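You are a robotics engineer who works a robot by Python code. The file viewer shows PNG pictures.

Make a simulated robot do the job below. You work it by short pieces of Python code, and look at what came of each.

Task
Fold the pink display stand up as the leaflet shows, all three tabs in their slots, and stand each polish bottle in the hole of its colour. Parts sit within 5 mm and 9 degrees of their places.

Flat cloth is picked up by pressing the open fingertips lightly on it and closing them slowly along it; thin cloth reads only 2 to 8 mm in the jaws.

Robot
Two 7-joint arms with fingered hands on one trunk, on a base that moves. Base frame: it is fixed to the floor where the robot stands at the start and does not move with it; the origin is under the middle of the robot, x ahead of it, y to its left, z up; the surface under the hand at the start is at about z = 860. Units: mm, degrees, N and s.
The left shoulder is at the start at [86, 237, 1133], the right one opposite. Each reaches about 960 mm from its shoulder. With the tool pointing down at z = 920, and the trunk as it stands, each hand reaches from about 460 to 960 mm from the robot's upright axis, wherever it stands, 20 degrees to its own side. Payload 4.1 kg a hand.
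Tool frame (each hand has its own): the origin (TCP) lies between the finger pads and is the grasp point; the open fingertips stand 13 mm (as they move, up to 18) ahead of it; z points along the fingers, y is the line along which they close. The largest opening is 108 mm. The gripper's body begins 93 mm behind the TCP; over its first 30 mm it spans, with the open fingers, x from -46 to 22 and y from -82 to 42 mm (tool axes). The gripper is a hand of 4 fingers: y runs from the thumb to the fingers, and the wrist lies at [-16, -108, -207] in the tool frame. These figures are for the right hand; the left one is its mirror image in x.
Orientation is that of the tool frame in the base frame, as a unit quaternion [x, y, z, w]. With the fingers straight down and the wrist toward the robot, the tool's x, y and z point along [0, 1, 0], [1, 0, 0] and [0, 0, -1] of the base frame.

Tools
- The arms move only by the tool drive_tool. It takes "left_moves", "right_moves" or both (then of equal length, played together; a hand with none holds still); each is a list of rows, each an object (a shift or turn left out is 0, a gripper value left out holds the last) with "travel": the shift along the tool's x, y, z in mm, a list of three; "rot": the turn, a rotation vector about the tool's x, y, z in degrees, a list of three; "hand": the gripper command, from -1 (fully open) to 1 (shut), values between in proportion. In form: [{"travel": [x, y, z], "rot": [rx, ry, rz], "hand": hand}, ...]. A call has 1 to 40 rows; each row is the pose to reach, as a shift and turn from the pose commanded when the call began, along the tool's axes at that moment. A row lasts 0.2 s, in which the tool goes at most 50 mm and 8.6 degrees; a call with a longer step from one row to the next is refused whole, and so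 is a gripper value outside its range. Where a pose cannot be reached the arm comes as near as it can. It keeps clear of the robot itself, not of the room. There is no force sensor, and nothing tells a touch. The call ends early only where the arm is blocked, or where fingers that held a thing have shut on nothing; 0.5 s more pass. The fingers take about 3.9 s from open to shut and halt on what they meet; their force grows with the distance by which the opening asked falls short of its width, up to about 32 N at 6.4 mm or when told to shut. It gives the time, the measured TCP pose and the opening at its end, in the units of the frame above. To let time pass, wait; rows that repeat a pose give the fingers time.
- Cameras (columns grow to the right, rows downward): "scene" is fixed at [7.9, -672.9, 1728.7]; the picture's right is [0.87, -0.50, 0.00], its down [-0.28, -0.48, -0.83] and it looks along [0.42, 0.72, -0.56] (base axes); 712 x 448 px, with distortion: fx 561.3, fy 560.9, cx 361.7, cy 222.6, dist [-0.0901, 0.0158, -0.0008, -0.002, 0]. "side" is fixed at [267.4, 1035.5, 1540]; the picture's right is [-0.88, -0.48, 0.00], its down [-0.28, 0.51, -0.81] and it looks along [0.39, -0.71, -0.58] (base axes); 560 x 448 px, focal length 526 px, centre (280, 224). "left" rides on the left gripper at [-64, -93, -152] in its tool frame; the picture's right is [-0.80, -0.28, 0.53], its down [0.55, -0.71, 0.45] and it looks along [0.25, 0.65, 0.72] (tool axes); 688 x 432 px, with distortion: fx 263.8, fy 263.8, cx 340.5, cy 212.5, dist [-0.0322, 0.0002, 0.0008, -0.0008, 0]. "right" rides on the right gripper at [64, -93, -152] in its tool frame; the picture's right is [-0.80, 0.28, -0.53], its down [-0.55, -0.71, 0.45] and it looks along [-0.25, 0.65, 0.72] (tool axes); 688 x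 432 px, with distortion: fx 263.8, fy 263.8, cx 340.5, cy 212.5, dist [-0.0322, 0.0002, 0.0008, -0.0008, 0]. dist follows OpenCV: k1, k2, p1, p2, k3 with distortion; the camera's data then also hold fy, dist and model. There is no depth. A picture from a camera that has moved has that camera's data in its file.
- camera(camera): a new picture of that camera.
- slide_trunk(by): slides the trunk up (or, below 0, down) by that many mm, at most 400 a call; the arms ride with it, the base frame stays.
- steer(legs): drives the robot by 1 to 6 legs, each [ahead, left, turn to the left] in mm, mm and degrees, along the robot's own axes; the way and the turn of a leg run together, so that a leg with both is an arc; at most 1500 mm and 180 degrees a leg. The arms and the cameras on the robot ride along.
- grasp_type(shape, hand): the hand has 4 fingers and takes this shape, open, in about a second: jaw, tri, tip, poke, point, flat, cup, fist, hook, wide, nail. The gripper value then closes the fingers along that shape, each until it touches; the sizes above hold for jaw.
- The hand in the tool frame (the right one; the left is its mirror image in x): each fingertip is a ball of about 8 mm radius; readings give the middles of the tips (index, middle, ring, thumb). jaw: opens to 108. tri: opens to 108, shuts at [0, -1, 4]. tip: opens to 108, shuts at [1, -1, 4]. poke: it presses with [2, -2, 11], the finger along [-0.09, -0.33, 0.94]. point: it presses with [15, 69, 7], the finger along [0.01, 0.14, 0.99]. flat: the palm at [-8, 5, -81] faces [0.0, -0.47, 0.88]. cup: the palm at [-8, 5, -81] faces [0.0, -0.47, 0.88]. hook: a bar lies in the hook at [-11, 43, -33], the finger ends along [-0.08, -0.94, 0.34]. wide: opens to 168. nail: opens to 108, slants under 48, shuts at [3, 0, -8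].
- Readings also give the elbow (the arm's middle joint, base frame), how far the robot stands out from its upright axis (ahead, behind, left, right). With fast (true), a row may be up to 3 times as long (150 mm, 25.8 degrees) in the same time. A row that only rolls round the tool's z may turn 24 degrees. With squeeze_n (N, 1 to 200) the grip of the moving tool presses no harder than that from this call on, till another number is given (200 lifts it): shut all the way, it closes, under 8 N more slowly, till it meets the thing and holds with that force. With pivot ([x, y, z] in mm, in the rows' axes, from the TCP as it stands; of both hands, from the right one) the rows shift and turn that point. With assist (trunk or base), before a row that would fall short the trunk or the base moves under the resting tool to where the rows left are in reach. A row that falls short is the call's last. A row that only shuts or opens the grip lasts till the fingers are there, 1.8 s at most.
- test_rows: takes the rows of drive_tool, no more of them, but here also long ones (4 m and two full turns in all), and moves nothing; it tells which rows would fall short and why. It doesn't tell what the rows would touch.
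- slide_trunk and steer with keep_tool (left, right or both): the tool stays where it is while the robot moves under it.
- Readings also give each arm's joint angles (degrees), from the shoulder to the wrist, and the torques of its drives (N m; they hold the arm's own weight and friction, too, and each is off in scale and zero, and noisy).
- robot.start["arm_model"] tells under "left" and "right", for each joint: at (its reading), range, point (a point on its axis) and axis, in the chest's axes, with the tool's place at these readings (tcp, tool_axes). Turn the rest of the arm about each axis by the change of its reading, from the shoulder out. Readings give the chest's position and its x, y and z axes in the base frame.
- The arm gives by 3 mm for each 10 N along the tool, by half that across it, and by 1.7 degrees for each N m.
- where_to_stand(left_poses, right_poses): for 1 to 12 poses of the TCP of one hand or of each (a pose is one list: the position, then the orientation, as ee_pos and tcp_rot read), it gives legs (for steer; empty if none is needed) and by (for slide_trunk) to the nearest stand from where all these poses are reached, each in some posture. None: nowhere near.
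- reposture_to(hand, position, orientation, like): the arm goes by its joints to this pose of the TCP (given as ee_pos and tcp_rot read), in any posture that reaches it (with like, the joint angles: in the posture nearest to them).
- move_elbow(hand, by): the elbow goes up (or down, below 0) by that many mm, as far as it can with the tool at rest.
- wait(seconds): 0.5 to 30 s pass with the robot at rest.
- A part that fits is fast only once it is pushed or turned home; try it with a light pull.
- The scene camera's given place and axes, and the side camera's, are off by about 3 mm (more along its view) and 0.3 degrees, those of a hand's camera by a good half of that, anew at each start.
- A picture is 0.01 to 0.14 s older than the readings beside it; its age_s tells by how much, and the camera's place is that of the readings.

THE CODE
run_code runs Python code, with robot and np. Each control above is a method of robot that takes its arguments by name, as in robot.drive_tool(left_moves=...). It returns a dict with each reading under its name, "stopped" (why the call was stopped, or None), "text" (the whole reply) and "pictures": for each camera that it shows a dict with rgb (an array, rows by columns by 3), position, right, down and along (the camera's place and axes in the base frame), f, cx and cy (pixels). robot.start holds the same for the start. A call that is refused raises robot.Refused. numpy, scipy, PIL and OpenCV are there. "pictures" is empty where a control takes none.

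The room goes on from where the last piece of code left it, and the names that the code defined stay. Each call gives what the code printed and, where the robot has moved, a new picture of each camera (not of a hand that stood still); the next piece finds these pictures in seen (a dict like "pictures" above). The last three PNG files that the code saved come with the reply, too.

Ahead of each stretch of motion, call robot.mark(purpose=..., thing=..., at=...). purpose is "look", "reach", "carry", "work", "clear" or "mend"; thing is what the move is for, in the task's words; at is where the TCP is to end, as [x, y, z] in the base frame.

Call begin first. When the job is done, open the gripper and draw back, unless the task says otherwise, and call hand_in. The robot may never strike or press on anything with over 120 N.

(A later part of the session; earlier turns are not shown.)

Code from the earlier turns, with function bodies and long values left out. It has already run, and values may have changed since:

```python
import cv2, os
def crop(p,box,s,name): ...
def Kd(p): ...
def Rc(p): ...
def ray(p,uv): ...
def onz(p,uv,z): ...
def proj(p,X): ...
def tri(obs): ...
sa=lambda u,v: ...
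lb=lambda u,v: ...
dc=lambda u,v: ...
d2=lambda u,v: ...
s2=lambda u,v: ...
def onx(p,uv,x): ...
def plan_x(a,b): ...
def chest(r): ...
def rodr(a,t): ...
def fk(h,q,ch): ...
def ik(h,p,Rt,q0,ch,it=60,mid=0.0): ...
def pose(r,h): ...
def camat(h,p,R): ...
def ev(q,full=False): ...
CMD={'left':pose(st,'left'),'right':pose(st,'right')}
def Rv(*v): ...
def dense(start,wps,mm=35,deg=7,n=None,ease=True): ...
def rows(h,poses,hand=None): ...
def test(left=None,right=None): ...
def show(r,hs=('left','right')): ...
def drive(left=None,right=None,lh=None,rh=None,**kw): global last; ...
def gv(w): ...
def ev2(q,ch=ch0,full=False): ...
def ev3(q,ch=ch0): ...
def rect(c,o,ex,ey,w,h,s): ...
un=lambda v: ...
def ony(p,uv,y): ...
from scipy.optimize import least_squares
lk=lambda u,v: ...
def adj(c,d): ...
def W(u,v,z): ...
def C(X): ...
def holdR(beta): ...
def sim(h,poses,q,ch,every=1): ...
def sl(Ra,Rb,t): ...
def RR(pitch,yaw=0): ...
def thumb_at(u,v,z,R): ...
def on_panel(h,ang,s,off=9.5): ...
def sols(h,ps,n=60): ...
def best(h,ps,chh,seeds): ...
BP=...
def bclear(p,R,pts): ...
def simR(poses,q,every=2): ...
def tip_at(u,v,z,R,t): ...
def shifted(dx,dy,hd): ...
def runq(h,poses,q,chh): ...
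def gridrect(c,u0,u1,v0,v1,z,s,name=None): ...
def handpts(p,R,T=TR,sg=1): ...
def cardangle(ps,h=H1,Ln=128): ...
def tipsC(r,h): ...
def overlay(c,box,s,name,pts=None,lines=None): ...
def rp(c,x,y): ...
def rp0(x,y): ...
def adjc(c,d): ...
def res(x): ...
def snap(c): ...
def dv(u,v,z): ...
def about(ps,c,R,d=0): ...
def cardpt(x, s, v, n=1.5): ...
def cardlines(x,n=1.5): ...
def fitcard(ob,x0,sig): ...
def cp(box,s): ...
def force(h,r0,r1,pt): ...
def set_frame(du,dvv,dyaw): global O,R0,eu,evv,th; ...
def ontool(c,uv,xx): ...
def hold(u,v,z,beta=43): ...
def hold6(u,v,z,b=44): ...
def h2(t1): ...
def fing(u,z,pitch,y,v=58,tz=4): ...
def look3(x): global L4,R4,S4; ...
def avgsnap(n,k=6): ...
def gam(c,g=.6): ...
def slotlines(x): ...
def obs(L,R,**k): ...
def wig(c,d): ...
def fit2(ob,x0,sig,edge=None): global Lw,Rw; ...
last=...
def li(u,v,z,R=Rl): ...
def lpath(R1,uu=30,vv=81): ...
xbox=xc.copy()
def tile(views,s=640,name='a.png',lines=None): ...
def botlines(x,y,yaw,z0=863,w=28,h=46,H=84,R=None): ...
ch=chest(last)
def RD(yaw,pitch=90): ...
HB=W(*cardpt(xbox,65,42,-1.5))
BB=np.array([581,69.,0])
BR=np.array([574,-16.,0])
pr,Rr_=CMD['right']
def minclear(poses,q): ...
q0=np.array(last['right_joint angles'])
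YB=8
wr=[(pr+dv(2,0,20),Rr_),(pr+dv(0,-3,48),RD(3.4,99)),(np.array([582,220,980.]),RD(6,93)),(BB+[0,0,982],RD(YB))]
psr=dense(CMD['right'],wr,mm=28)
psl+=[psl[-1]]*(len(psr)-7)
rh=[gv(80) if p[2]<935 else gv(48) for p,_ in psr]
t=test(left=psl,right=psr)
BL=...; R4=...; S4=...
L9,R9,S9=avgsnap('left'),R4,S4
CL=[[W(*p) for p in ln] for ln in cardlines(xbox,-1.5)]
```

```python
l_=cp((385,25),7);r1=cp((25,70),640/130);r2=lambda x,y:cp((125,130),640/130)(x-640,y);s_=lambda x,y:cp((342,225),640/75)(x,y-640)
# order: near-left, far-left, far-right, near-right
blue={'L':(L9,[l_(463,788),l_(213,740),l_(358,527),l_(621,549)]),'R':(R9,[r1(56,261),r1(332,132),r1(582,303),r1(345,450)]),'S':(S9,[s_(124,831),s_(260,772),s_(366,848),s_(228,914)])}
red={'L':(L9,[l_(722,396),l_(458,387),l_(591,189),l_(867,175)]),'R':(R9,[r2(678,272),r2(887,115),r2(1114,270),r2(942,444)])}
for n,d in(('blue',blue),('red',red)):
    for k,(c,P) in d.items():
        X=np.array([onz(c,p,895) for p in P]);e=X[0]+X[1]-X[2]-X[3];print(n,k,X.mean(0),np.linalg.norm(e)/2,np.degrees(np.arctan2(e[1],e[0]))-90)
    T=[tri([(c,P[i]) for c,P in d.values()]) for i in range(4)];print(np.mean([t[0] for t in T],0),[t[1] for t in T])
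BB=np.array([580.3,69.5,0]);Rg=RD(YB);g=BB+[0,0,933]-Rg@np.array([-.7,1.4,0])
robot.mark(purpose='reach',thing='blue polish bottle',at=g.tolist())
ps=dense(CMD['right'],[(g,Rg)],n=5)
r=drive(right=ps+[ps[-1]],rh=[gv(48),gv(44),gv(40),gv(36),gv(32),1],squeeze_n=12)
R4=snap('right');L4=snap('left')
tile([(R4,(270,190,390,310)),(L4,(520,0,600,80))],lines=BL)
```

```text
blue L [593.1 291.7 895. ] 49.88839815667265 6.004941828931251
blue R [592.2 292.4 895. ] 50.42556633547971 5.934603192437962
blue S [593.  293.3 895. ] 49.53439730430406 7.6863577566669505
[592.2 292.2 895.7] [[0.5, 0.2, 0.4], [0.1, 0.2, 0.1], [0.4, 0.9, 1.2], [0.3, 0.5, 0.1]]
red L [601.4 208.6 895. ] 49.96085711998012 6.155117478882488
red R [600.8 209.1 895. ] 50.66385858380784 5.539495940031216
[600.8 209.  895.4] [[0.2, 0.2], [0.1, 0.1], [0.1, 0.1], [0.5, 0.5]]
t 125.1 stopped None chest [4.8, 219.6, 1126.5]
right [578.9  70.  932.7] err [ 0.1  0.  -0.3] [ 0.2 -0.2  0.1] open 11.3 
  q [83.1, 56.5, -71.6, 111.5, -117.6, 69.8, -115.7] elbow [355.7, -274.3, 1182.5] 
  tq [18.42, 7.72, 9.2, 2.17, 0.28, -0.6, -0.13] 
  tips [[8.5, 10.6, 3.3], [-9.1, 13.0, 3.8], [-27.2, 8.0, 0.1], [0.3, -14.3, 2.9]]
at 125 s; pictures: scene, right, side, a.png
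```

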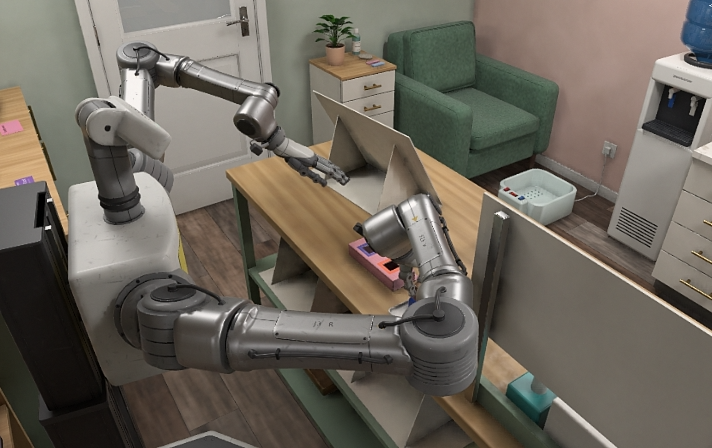

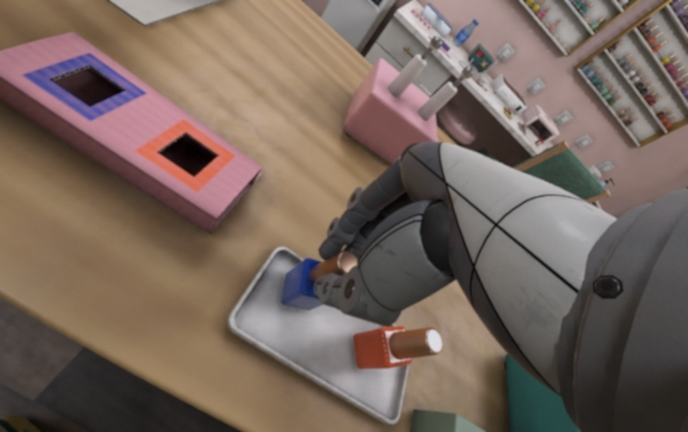

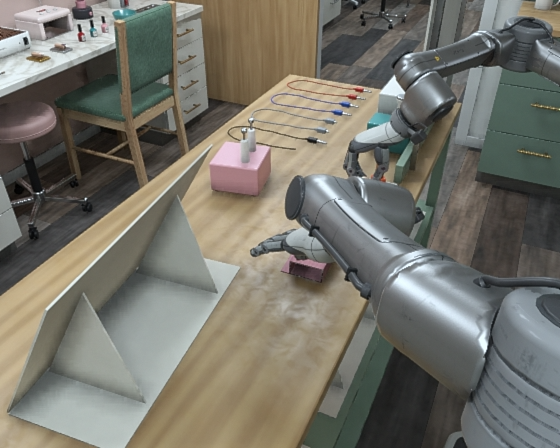

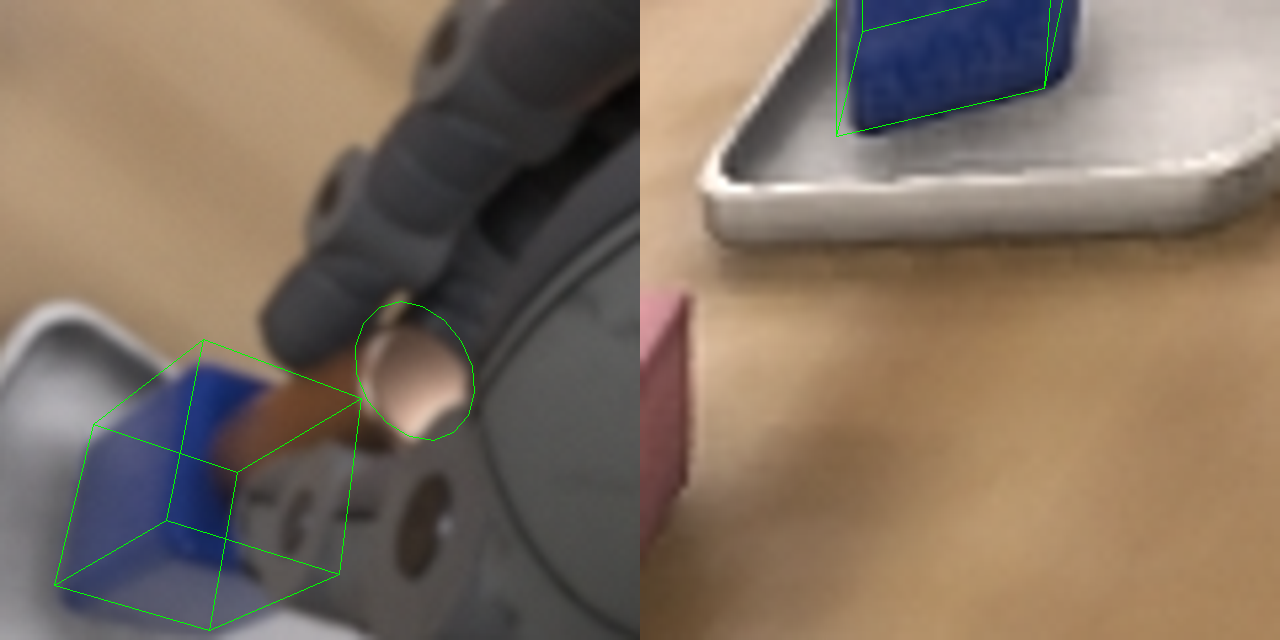

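```python
Rgrip=R4;pg=pose(last,'right')
HB=np.array([592.5,292.2,895.4]);HR=np.array([601,209,895.4])
Rp=RD(YB-14);p0=CMD['right'][0]
tg=HB+[0,0,8]-Rp@np.array([-.5,-.5,66.3])
ps=dense(CMD['right'],[(p0+[0,2,22],Rg),(p0+[2,45,50],RD(YB-3)),(tg+[-3,-55,14],RD(YB-12)),(tg,Rp)],mm=22)
robot.mark(purpose='carry',thing='blue polish bottle',at=tg.tolist())
r=drive(right=ps)
R4=snap('right');L4=avgsnap('left');S4=snap('scene');D4=snap('side')
def holeline(H,yaw=6,w=31.4):return [[H+Rv(0,0,yaw)@[a*w/2,b*w/2,0] for a,b in[(1,1),(1,-1),(-1,-1),(-1,1),(1,1)]]]
BL=botlines(*HB[:2],6,HB[2]+8,27.5,42,80.5)+holeline(HB)
vs=[(R4,(255,235,365,345)),(L4,(405,45,505,145)),(S4,(345,210,405,270)),(D4,(290,200,360,270))]
tile(vs,lines=BL);tile([(gam(c,.7),b) for c,b in vs[:2]],s=770,name='b.png')
```

```text
t 128.4 stopped None chest [4.9, 221.1, 1127.1]
right [592.5 292.7 969.9] err [-0.5  0.1  0.2] [ 0.2 -0.2  0.1] open 11.4 
  q [98.0, 21.9, -72.8, 89.0, -118.3, 88.3, -92.9] elbow [446.3, -45.3, 1210.8] 
  tq [19.91, 8.77, 9.27, 1.45, -0.03, -0.4, -0.13] 
  tips [[9.0, 9.9, 4.2], [-9.9, 12.6, 4.3], [-27.2, 8.0, 0.1], [0.3, -14.3, 2.9]]
at 128 s; pictures: scene, right, side, a.png, b.png
```

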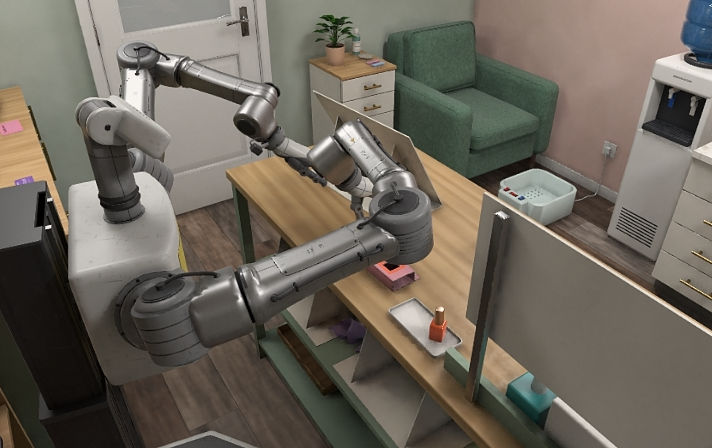

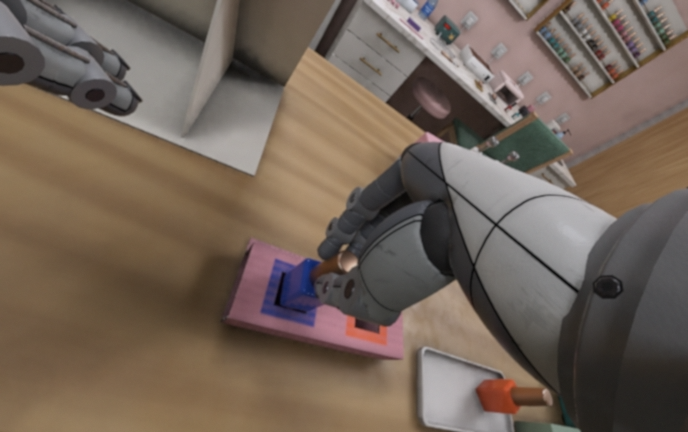

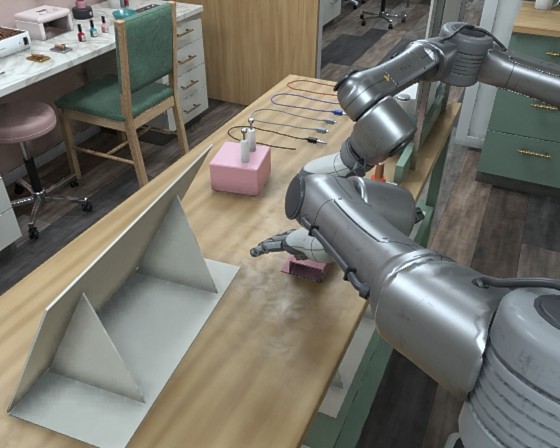

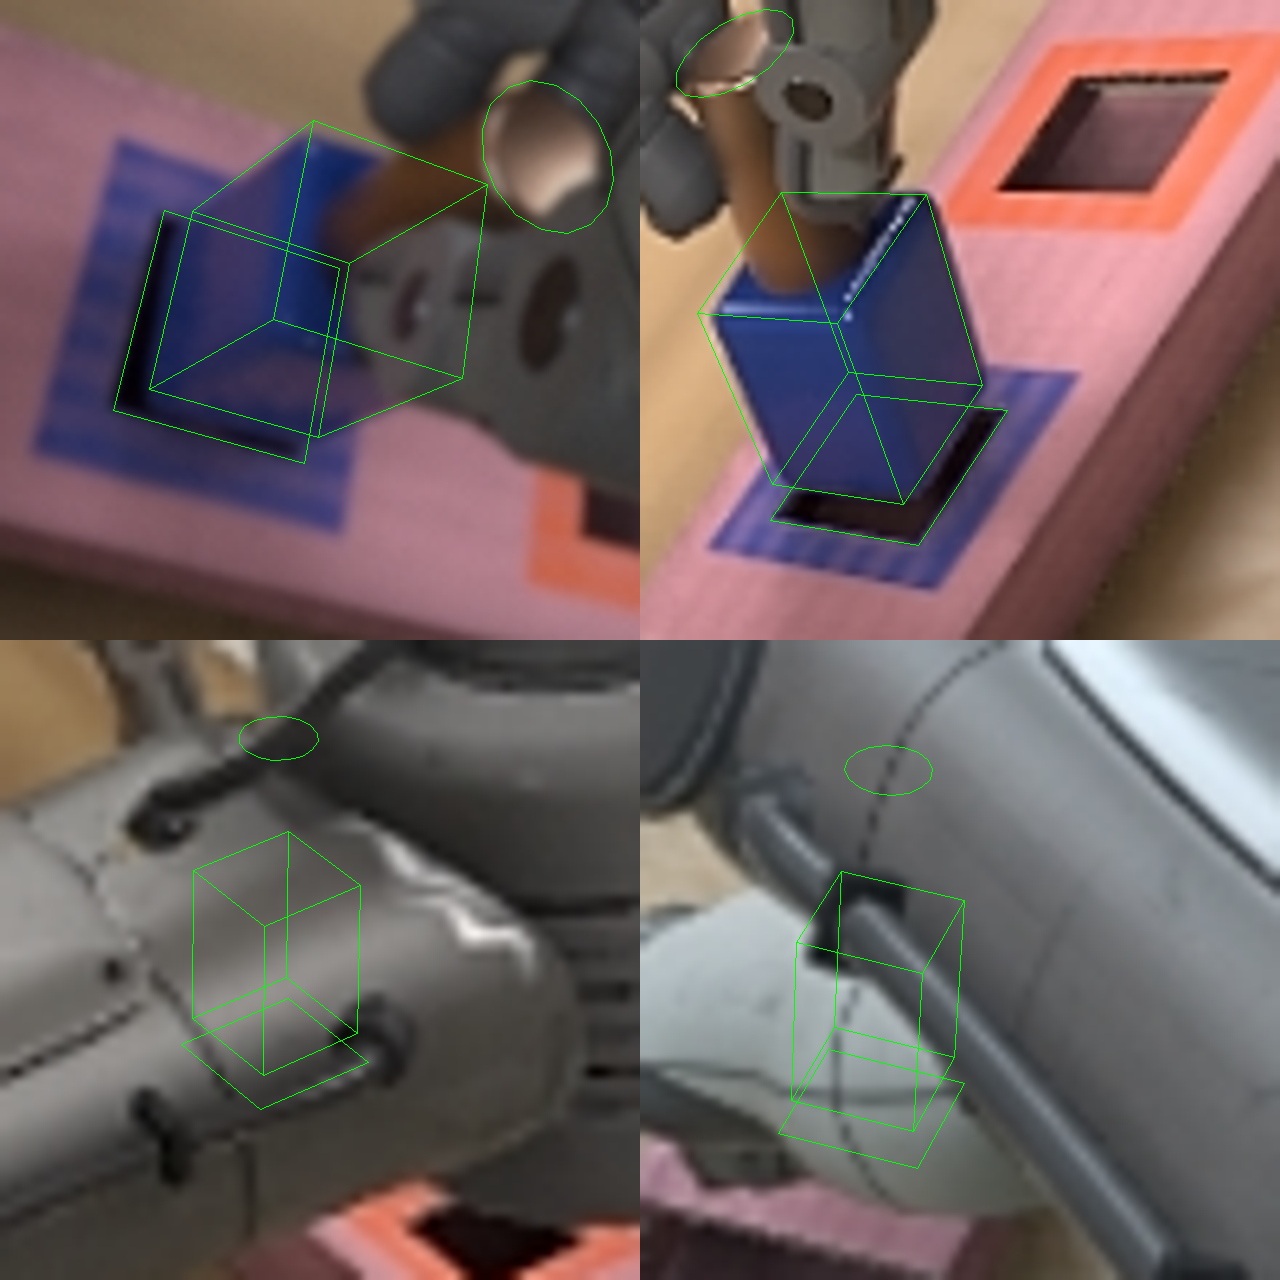

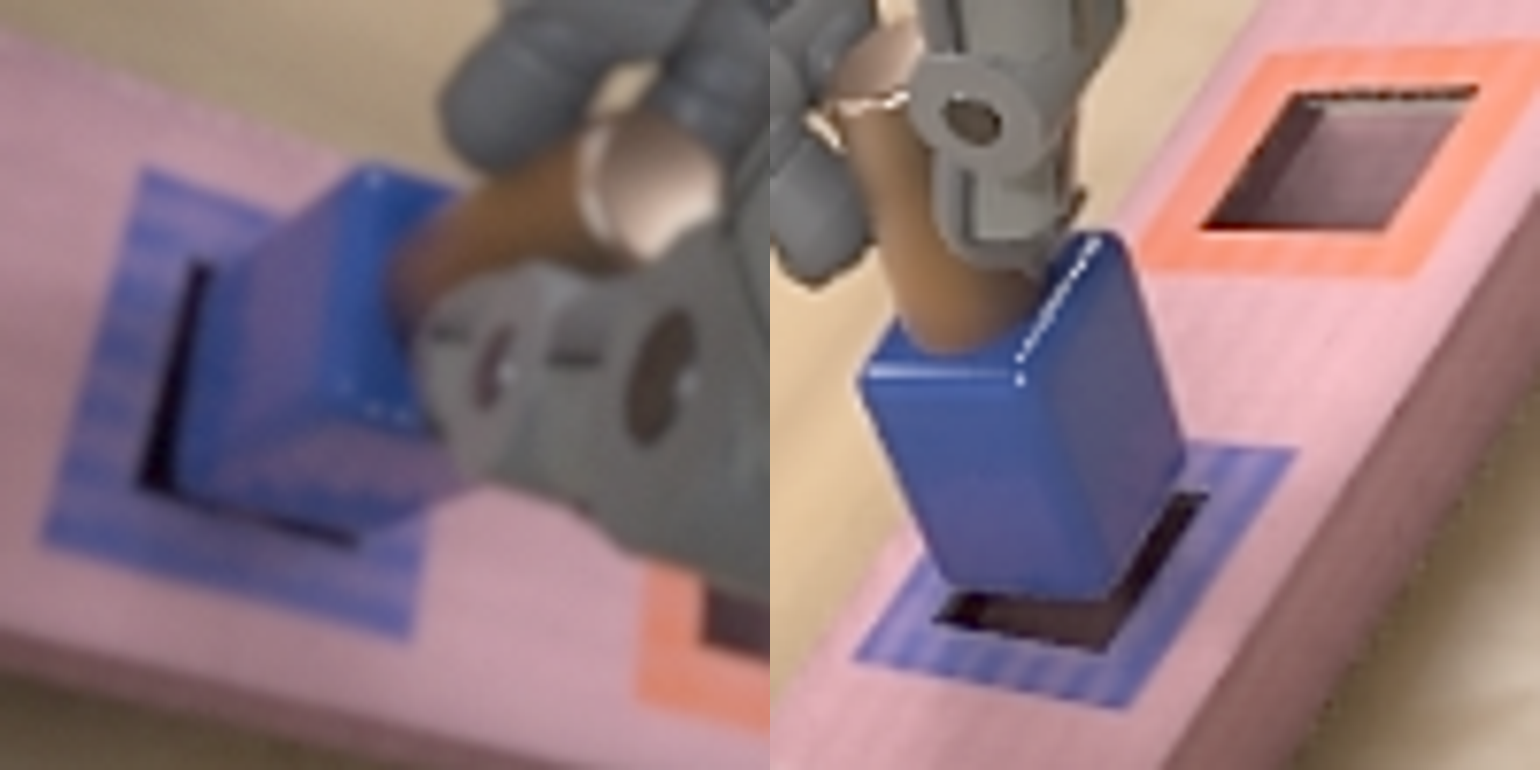

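```python
EDG=dict(bL=([1,1,0],[-1,1,0]),bN=([-1,1,0],[-1,-1,0]),vFL=([1,1,0],[1,1,1]),vNR=([-1,-1,0],[-1,-1,1]),tF=([1,1,1],[1,-1,1]),tR=([1,-1,1],[-1,-1,1]),vNL=([-1,1,0],[-1,1,1]))
def fitbot(ob,H,z0,fr=(),rr=3,sw=1):
    def f(z):
        R=Rv(0,0,6)@Rv(*z[3:6]);c=H+Rv(0,0,6)@z[:3];w,h=z[6:8];cs={id(L4):wig(L4,np.r_[0,0,0,z[8:11]]),id(R4):wig(R4,np.r_[0,0,0,z[11:14]])}
        pt=lambda k:c+R@[k[0]*(w/2-rr),k[1]*(w/2-rr),rr+k[2]*(h-2*rr)];e=[]
        for cam,n,px in ob:
            o,d=ray(cs[id(cam)],px);A,B=map(pt,EDG[n]);m=np.cross(d,B-A);m/=np.linalg.norm(m)
            if m@(A-(c+R@[0,0,h/2]))<0:m=-m
            e.append((m@(o-A)-rr)/.4)
        for cam,k,px in fr:e+=list((proj(cs[id(cam)],H+Rv(0,0,6)@[k[0]*24.7,k[1]*24.7,0])[0]-px)/.6)
        return np.r_[e,(z[2]-z0)/1,(w-27.5)/sw,(h-42)/1,z[8:]/.4]
    s=least_squares(f,np.r_[0,0,z0,0,0,0,27.5,42,np.zeros(6)]);sd=np.sqrt(np.diag(np.linalg.inv(s.jac.T@s.jac)))
    print(s.x.round(1).tolist(),'\nsd',sd[:8].round(1),'res',s.fun.round(1).tolist());return s.x
lp=lambda x,y:cp((405,45),7.7)(x-770,y);rp=cp((255,235),7)
ob=[(L4,n,lp(*p)) for n,P in dict(bL=[(965,590),(1090,600)],bN=[(1122,577),(1176,490)],vFL=[(865,400),(935,570)],vNR=[(1126,255),(1185,445)],tF=[(870,360),(895,322)]).items() for p in P]
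ob+=[(R4,n,rp(*p)) for n,P in dict(bL=[(212,285),(172,475)],bN=[(200,503),(350,537)],tF=[(395,170),(450,190)],vFL=[(280,222),(350,172)],vNR=[(430,512),(480,490)]).items() for p in P]
fr=[(L4,(1,1),lp(851,659)),(L4,(-1,1),lp(1127,712)),(L4,(-1,-1),lp(1301,449)),(R4,(1,1),rp(143,163)),(R4,(-1,1),rp(36,544)),(R4,(-1,-1),rp(409,643))]
zb=fitbot(ob,HB,8,fr)
```

```text
[-3.2, 0.8, 7.7, 1.5, 2.4, 2.2, 28.5, 42.4, -0.0, 0.0, 0.0, -0.2, 0.1, -0.0] 
sd [0.5 0.5 0.8 1.1 0.9 0.9 0.2 0.6] res [-0.0, -0.1, 0.7, 0.1, -0.8, 1.1, -0.3, -0.6, -0.2, 0.1, -1.3, -0.2, 1.0, 0.3, 0.4, 0.1, 0.7, 0.1, -0.1, -0.1, -0.1, 0.3, 0.2, 0.1, -0.5, 0.8, 0.4, 0.2, 0.5, 0.4, 0.1, -0.1, -0.3, 1.0, 0.4, -0.0, 0.1, 0.0, -0.5, 0.1, -0.0]
at 128 s; pictures: none, as the robot has not moved
```

```python
def corr(H,z,zt,k=.85):
    p,R=CMD['right'];F=Rv(0,0,6);c=H+F@z[:3];Q=Rv(*(F@(-z[3:6]*k)))
    return (H+[0,0,zt]+Q@(p-c),Q@R)
tg=corr(HB,zb,1.5)
robot.mark(purpose='carry',thing='blue polish bottle',at=tg[0].tolist())
r=drive(right=dense(CMD['right'],[tg],n=3))
R4=snap('right');L4=avgsnap('left')
vs=[(R4,(255,235,365,345)),(L4,(405,45,505,145))]
tile(vs,s=770,lines=botlines(*HB[:2],6,HB[2]+1.5,27.5,42,80.5)+holeline(HB));tile([(gam(c,.7),b) for c,b in vs[:2]],s=770,name='b.png')
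```

```text
t 129.5 stopped None chest [5.0, 221.3, 1127.1]
right [594.5 293.  963.2] err [ 0.7 -0.3 -0.4] [-0.2 -0.   0.2] open 11.4 
  q [98.6, 20.5, -74.3, 89.2, -120.4, 89.9, -89.9] elbow [445.2, -35.7, 1208.0] 
  tq [20.43, 9.39, 8.97, 1.48, 0.0, -0.27, -0.11] 
  tips [[9.0, 9.9, 4.2], [-9.9, 12.6, 4.3], [-27.2, 8.0, 0.1], [0.3, -14.3, 2.9]]
at 130 s; pictures: scene, right, side, a.png, b.png
```

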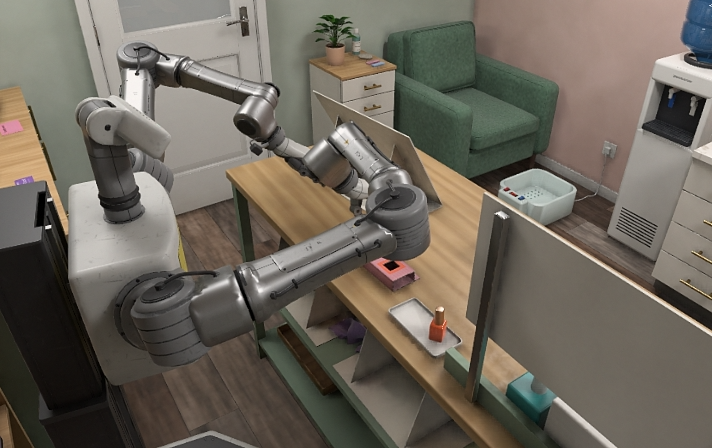

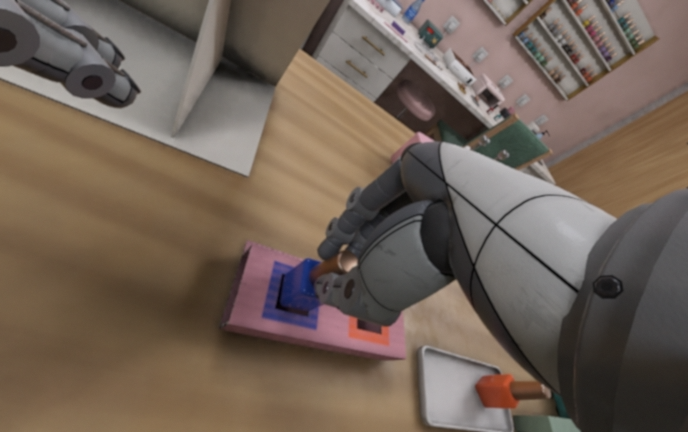

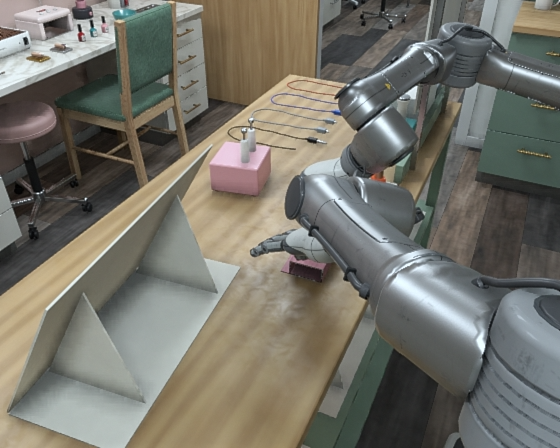

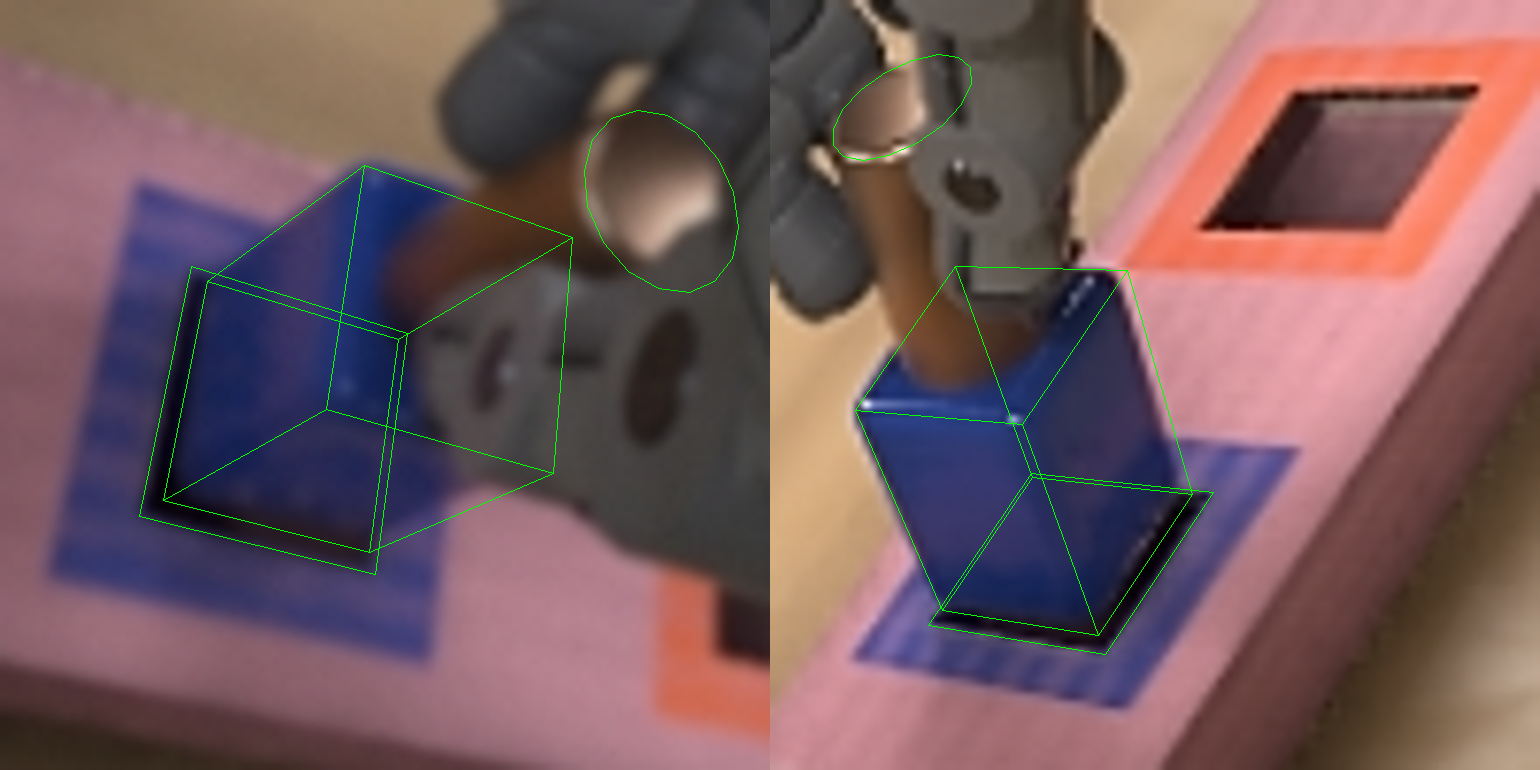

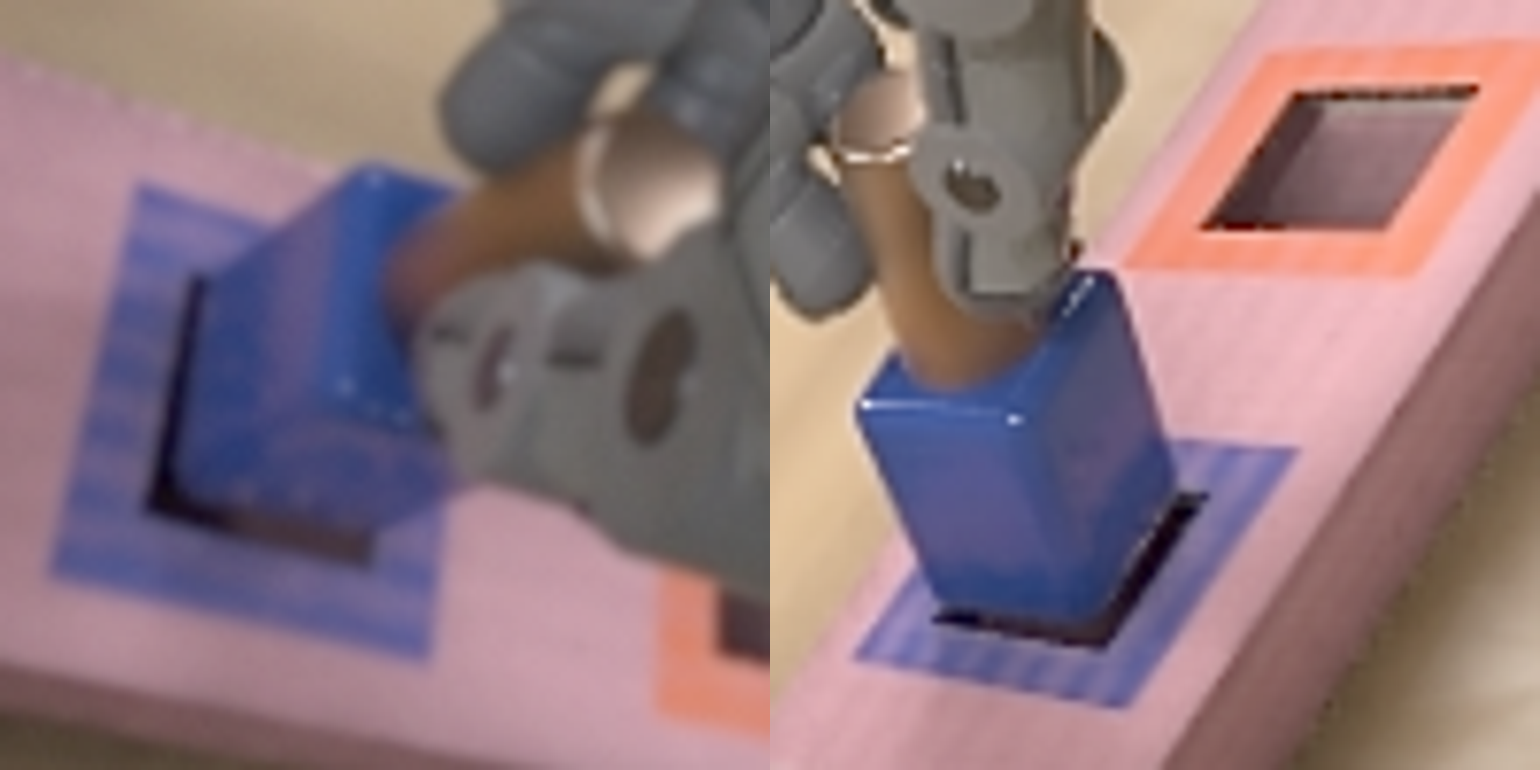

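```python
p,R=CMD['right'];F=Rv(0,0,6);Rb=R4
p1=p+F@[-1.2,-.3,-1];p2=p1+[0,0,-7];p3=p1+[0,0,-33]
robot.mark(purpose='carry',thing='blue polish bottle',at=p3.tolist())
r=drive(right=[(p1,R),(p1+[0,0,-3],R),(p2,R)])
R4=snap('right')
def shift(a,b,box=(325,248,365,280)):
    g=lambda c:cv2.cvtColor(c['rgb'],cv2.COLOR_RGB2GRAY).astype(np.float32)
    A=g(a)[box[1]:box[3],box[0]:box[2]];B=g(b)[box[1]:box[3],box[0]:box[2]]
    return np.corrcoef(A.ravel(),B.ravel())[0,1]
cc=shift(Rb,R4);ez_=r['right_ee_pos'][2]-p2[2];print(cc,ez_)
if cc>.95 and ez_<.9: r=drive(right=dense(CMD['right'],[(p3,R)],n=5))
R4=snap('right');L4=snap('left')
vs=[(R4,(255,235,365,345)),(L4,(405,45,505,145))]
tile(vs,s=770,lines=botlines(*HB[:2],6,863.3,27.5,42,80.5)+holeline(HB))
```

```text
t 130.6 stopped None chest [5.2, 221.3, 1125.5]
right [592.8 292.2 955.1] err [ 0.2 -0.7 -0.5] [-0.3 -0.1  0.3] open 11.4 
  q [97.5, 20.3, -73.9, 89.5, -121.5, 90.3, -89.9] elbow [449.3, -33.8, 1203.1] 
  tq [19.89, 10.44, 9.19, 1.57, -0.04, -0.26, 0.0] 
  tips [[9.0, 9.9, 4.2], [-9.9, 12.6, 4.3], [-27.2, 8.0, 0.1], [0.3, -14.3, 2.9]]
0.9989255299181902 -0.4867477153171649
t 132.1 stopped None chest [4.7, 221.1, 1125.6]
right [593.7 292.6 931.8] err [ 1.1 -0.3  2.2] [-0.2 -0.   0.2] open 10.5 
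  q [95.9, 19.4, -75.5, 89.4, -123.3, 89.1, -88.6] elbow [447.3, -31.9, 1187.2] 
  tq [18.76, 7.06, 7.54, 1.81, 0.4, -0.45, -0.14] 
  tips [[9.0, 9.9, 4.2], [-9.2, 12.7, 3.6], [-27.2, 8.0, 0.1], [0.3, -14.3, 2.9]]
at 132 s; pictures: scene, right, side, a.png
```

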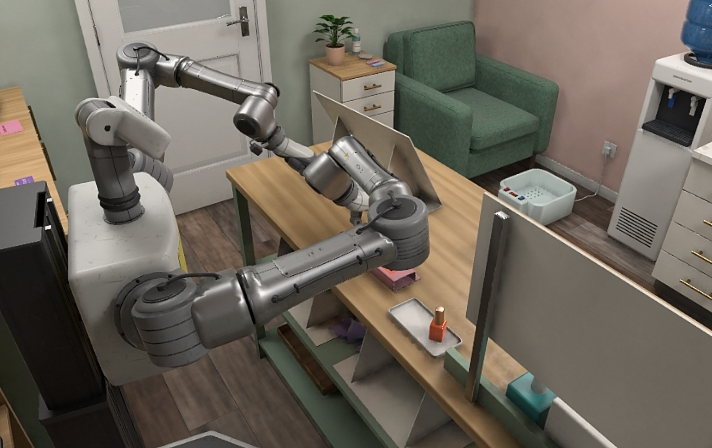

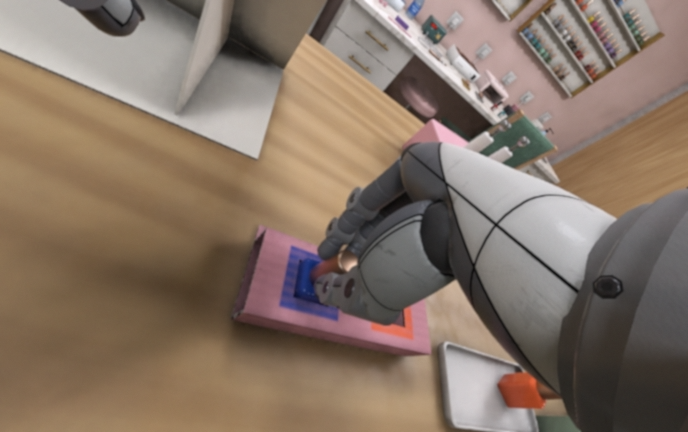

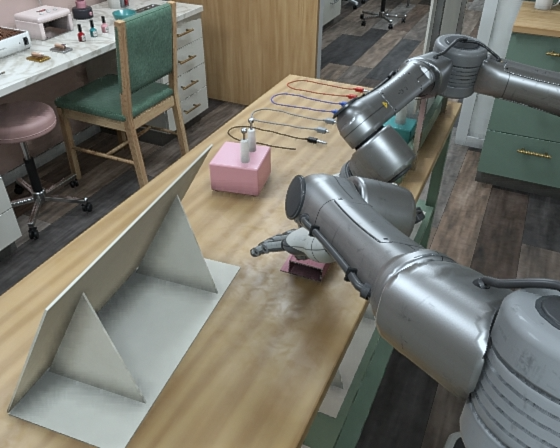

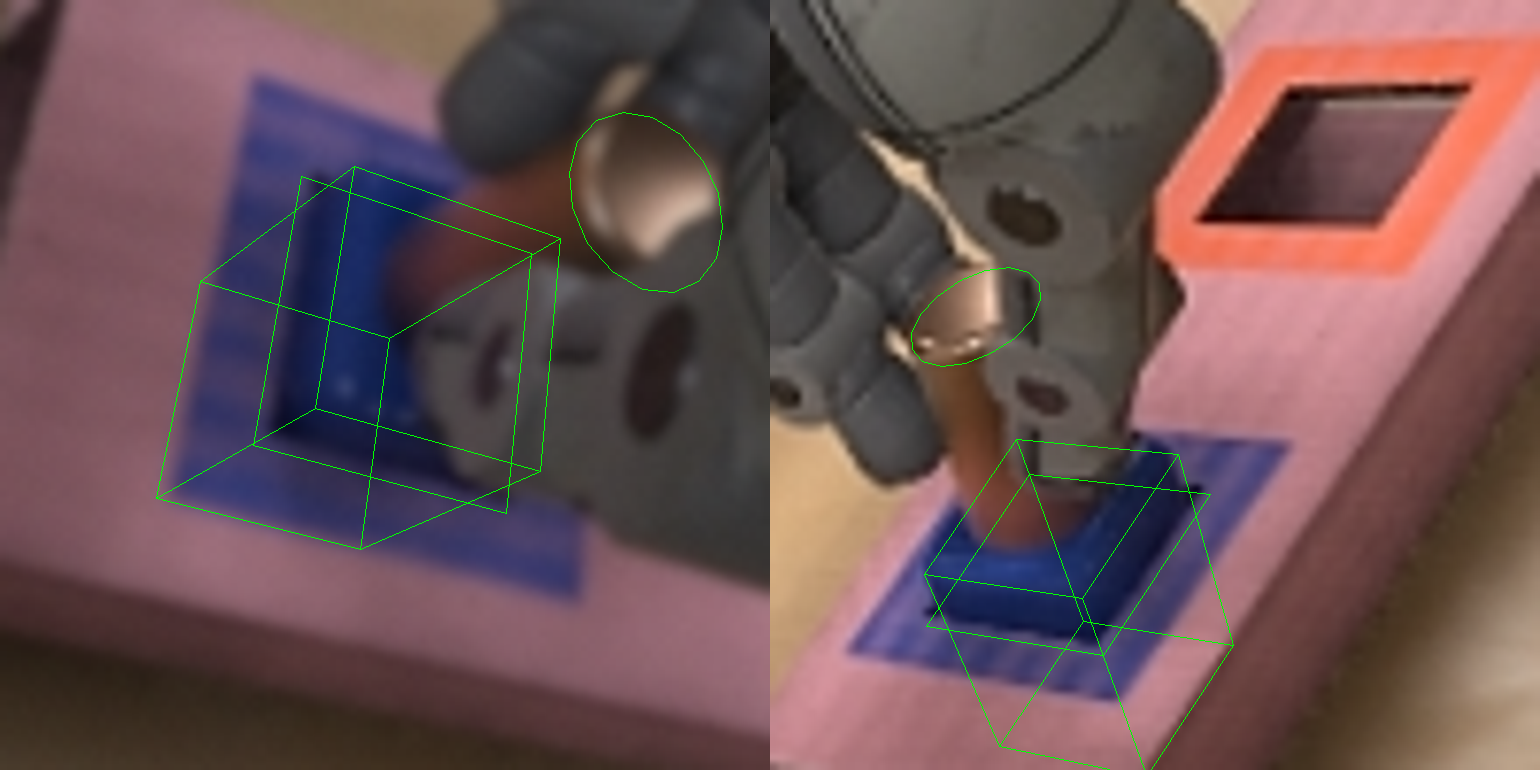

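```python
p,R=CMD['right'];YR=12
robot.mark(purpose='clear',thing='blue polish bottle',at=(p+[0,0,1.5]).tolist())
r=drive(right=[(p+[0,0,1.5],R)]*2,rh=[1,gv(42)])
p,R=CMD['right']
psr=dense(CMD['right'],[(p+[0,0,30],R),(p+[-2,-25,55],RD(-6)),(np.array([578,90,992.]),RD(6)),(BR+[0,0,980],RD(YR))],mm=28)
print(minclear(psr+dense(psr[-1],[(BR+[0,0,933],RD(YR))]),np.array(last['right_joint angles']))[0])
t=test(right=psr)
if t['text'].startswith('every') and r['right_opening']>32:
    robot.mark(purpose='reach',thing='red polish bottle',at=psr[-1][0].tolist())
    r=drive(right=psr)
    R4=snap('right');L4=snap('left')
    BL=botlines(574,-16,40,866.5,27.5,42,80.5)+botlines(*HB[:2],6,863.3,27.5,42,80.5)+holeline(HB)+holeline(HR)
    tile([(R4,(250,250,340,340)),(L4,(405,35,515,145))],s=770,lines=BL)
```

```text
t 133.9 stopped None chest [5.1, 221.3, 1125.5]
right [593.9 293.1 931.5] err [1.3 0.2 0.4] [-0.2 -0.2  0.2] open 40.6 
  q [95.9, 19.5, -75.5, 89.7, -123.2, 89.1, -88.6] elbow [449.2, -33.5, 1186.9] 
  tq [20.15, 9.19, 9.18, 1.28, -0.01, -0.25, -0.05] 
  tips [[7.2, 27.1, 4.2], [-9.6, 29.4, 5.5], [-27.1, 28.8, -0.1], [-2.7, -28.4, 2.7]]
[53, 54, 41, 32, 31, 26, 31, 33, 34, 37, 45, 52, 52, 49, 42, 42, 42, 42, 42]
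every row is in reach
right fingertips at the last pose, as now bent (base frame): [[600.0, -2.0, 976.0], [605.0, -19.0, 975.0], [609.0, -36.0, 980.0], [547.0, -24.0, 977.0]]
t 137.5 stopped None chest [5.6, 219.2, 1126.1]
right [575.7 -16.6 980. ] err [ 1.7 -0.6  0. ] [-0.1 -0.3 -0.2] open 40.8 
  q [80.7, 70.4, -67.1, 111.2, -106.4, 64.2, -133.9] elbow [286.5, -333.9, 1200.9] 
  tq [16.41, 8.4, 9.02, 1.18, 0.41, -0.73, 0.07] 
  tips [[9.0, 28.1, 4.0], [-9.6, 29.4, 5.5], [-27.1, 28.8, -0.1], [-2.7, -28.4, 2.7]]
at 138 s; pictures: scene, right, side, a.png
```

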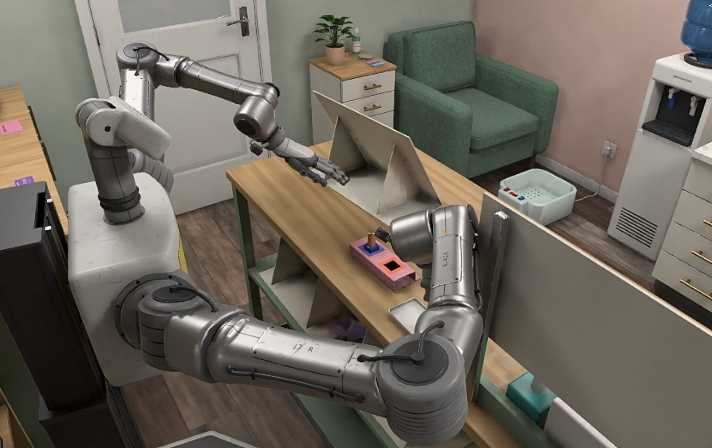

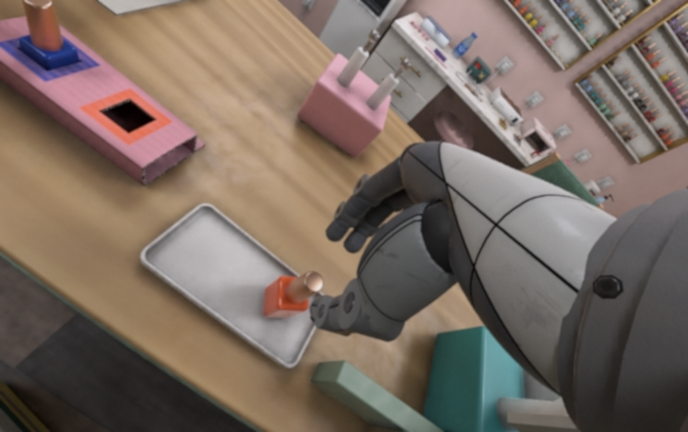

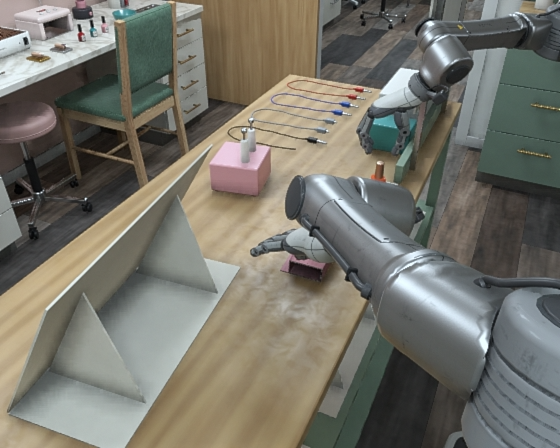

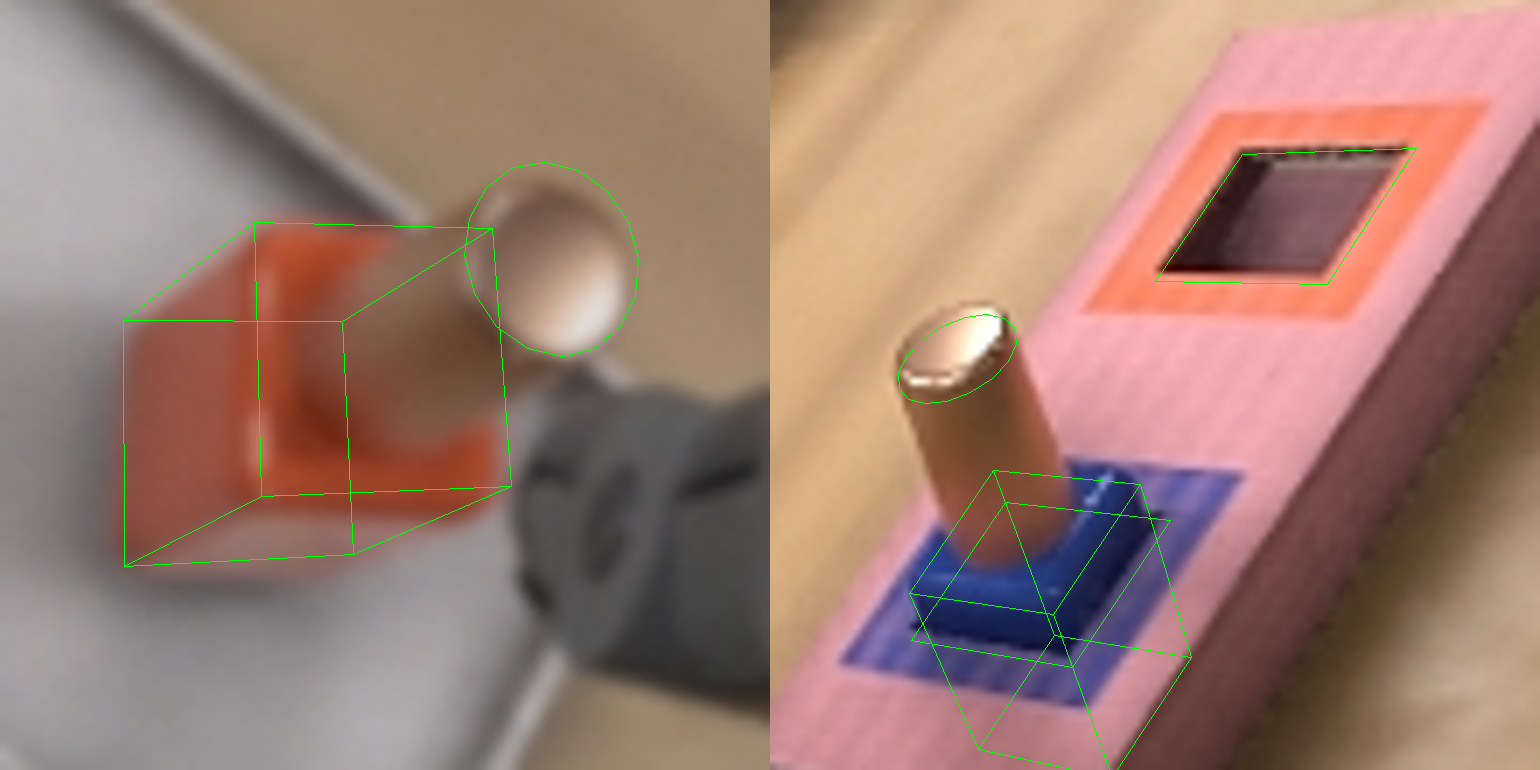

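```python
R10=R4
BR=np.array([572.6,-15.8,0]);Rg=RD(YR);g=BR+[0,0,933]-Rg@np.array([-.5,-.6,0])
robot.mark(purpose='reach',thing='red polish bottle',at=g.tolist())
ps=dense(CMD['right'],[(g,Rg)],n=5)
r=drive(right=ps+[ps[-1]],rh=[gv(42),gv(42),gv(39),gv(36),gv(32),1],squeeze_n=12)
R4=snap('right')
tile([(R4,(255,235,365,345)),(gam(R10,.6),(130,120,210,200))],s=770,lines=botlines(*BR[:2],39,866.5,27.5,42,80.5))
```

```text
t 140.9 stopped None chest [5.6, 219.2, 1126.1]
right [572.8 -15.5 932.3] err [-0.3 -0.3 -0.7] [-0.1 -0.3 -0.2] open 12.5 
  q [76.8, 69.0, -68.7, 112.1, -111.9, 61.5, -131.2] elbow [291.6, -332.0, 1178.1] 
  tq [16.73, 8.57, 9.1, 1.97, 0.45, -0.8, -0.06] 
  tips [[7.7, 11.8, 4.0], [-10.4, 13.3, 4.0], [-26.5, 6.6, -0.4], [0.2, -15.4, 2.7]]
at 141 s; pictures: scene, right, side, a.png
```

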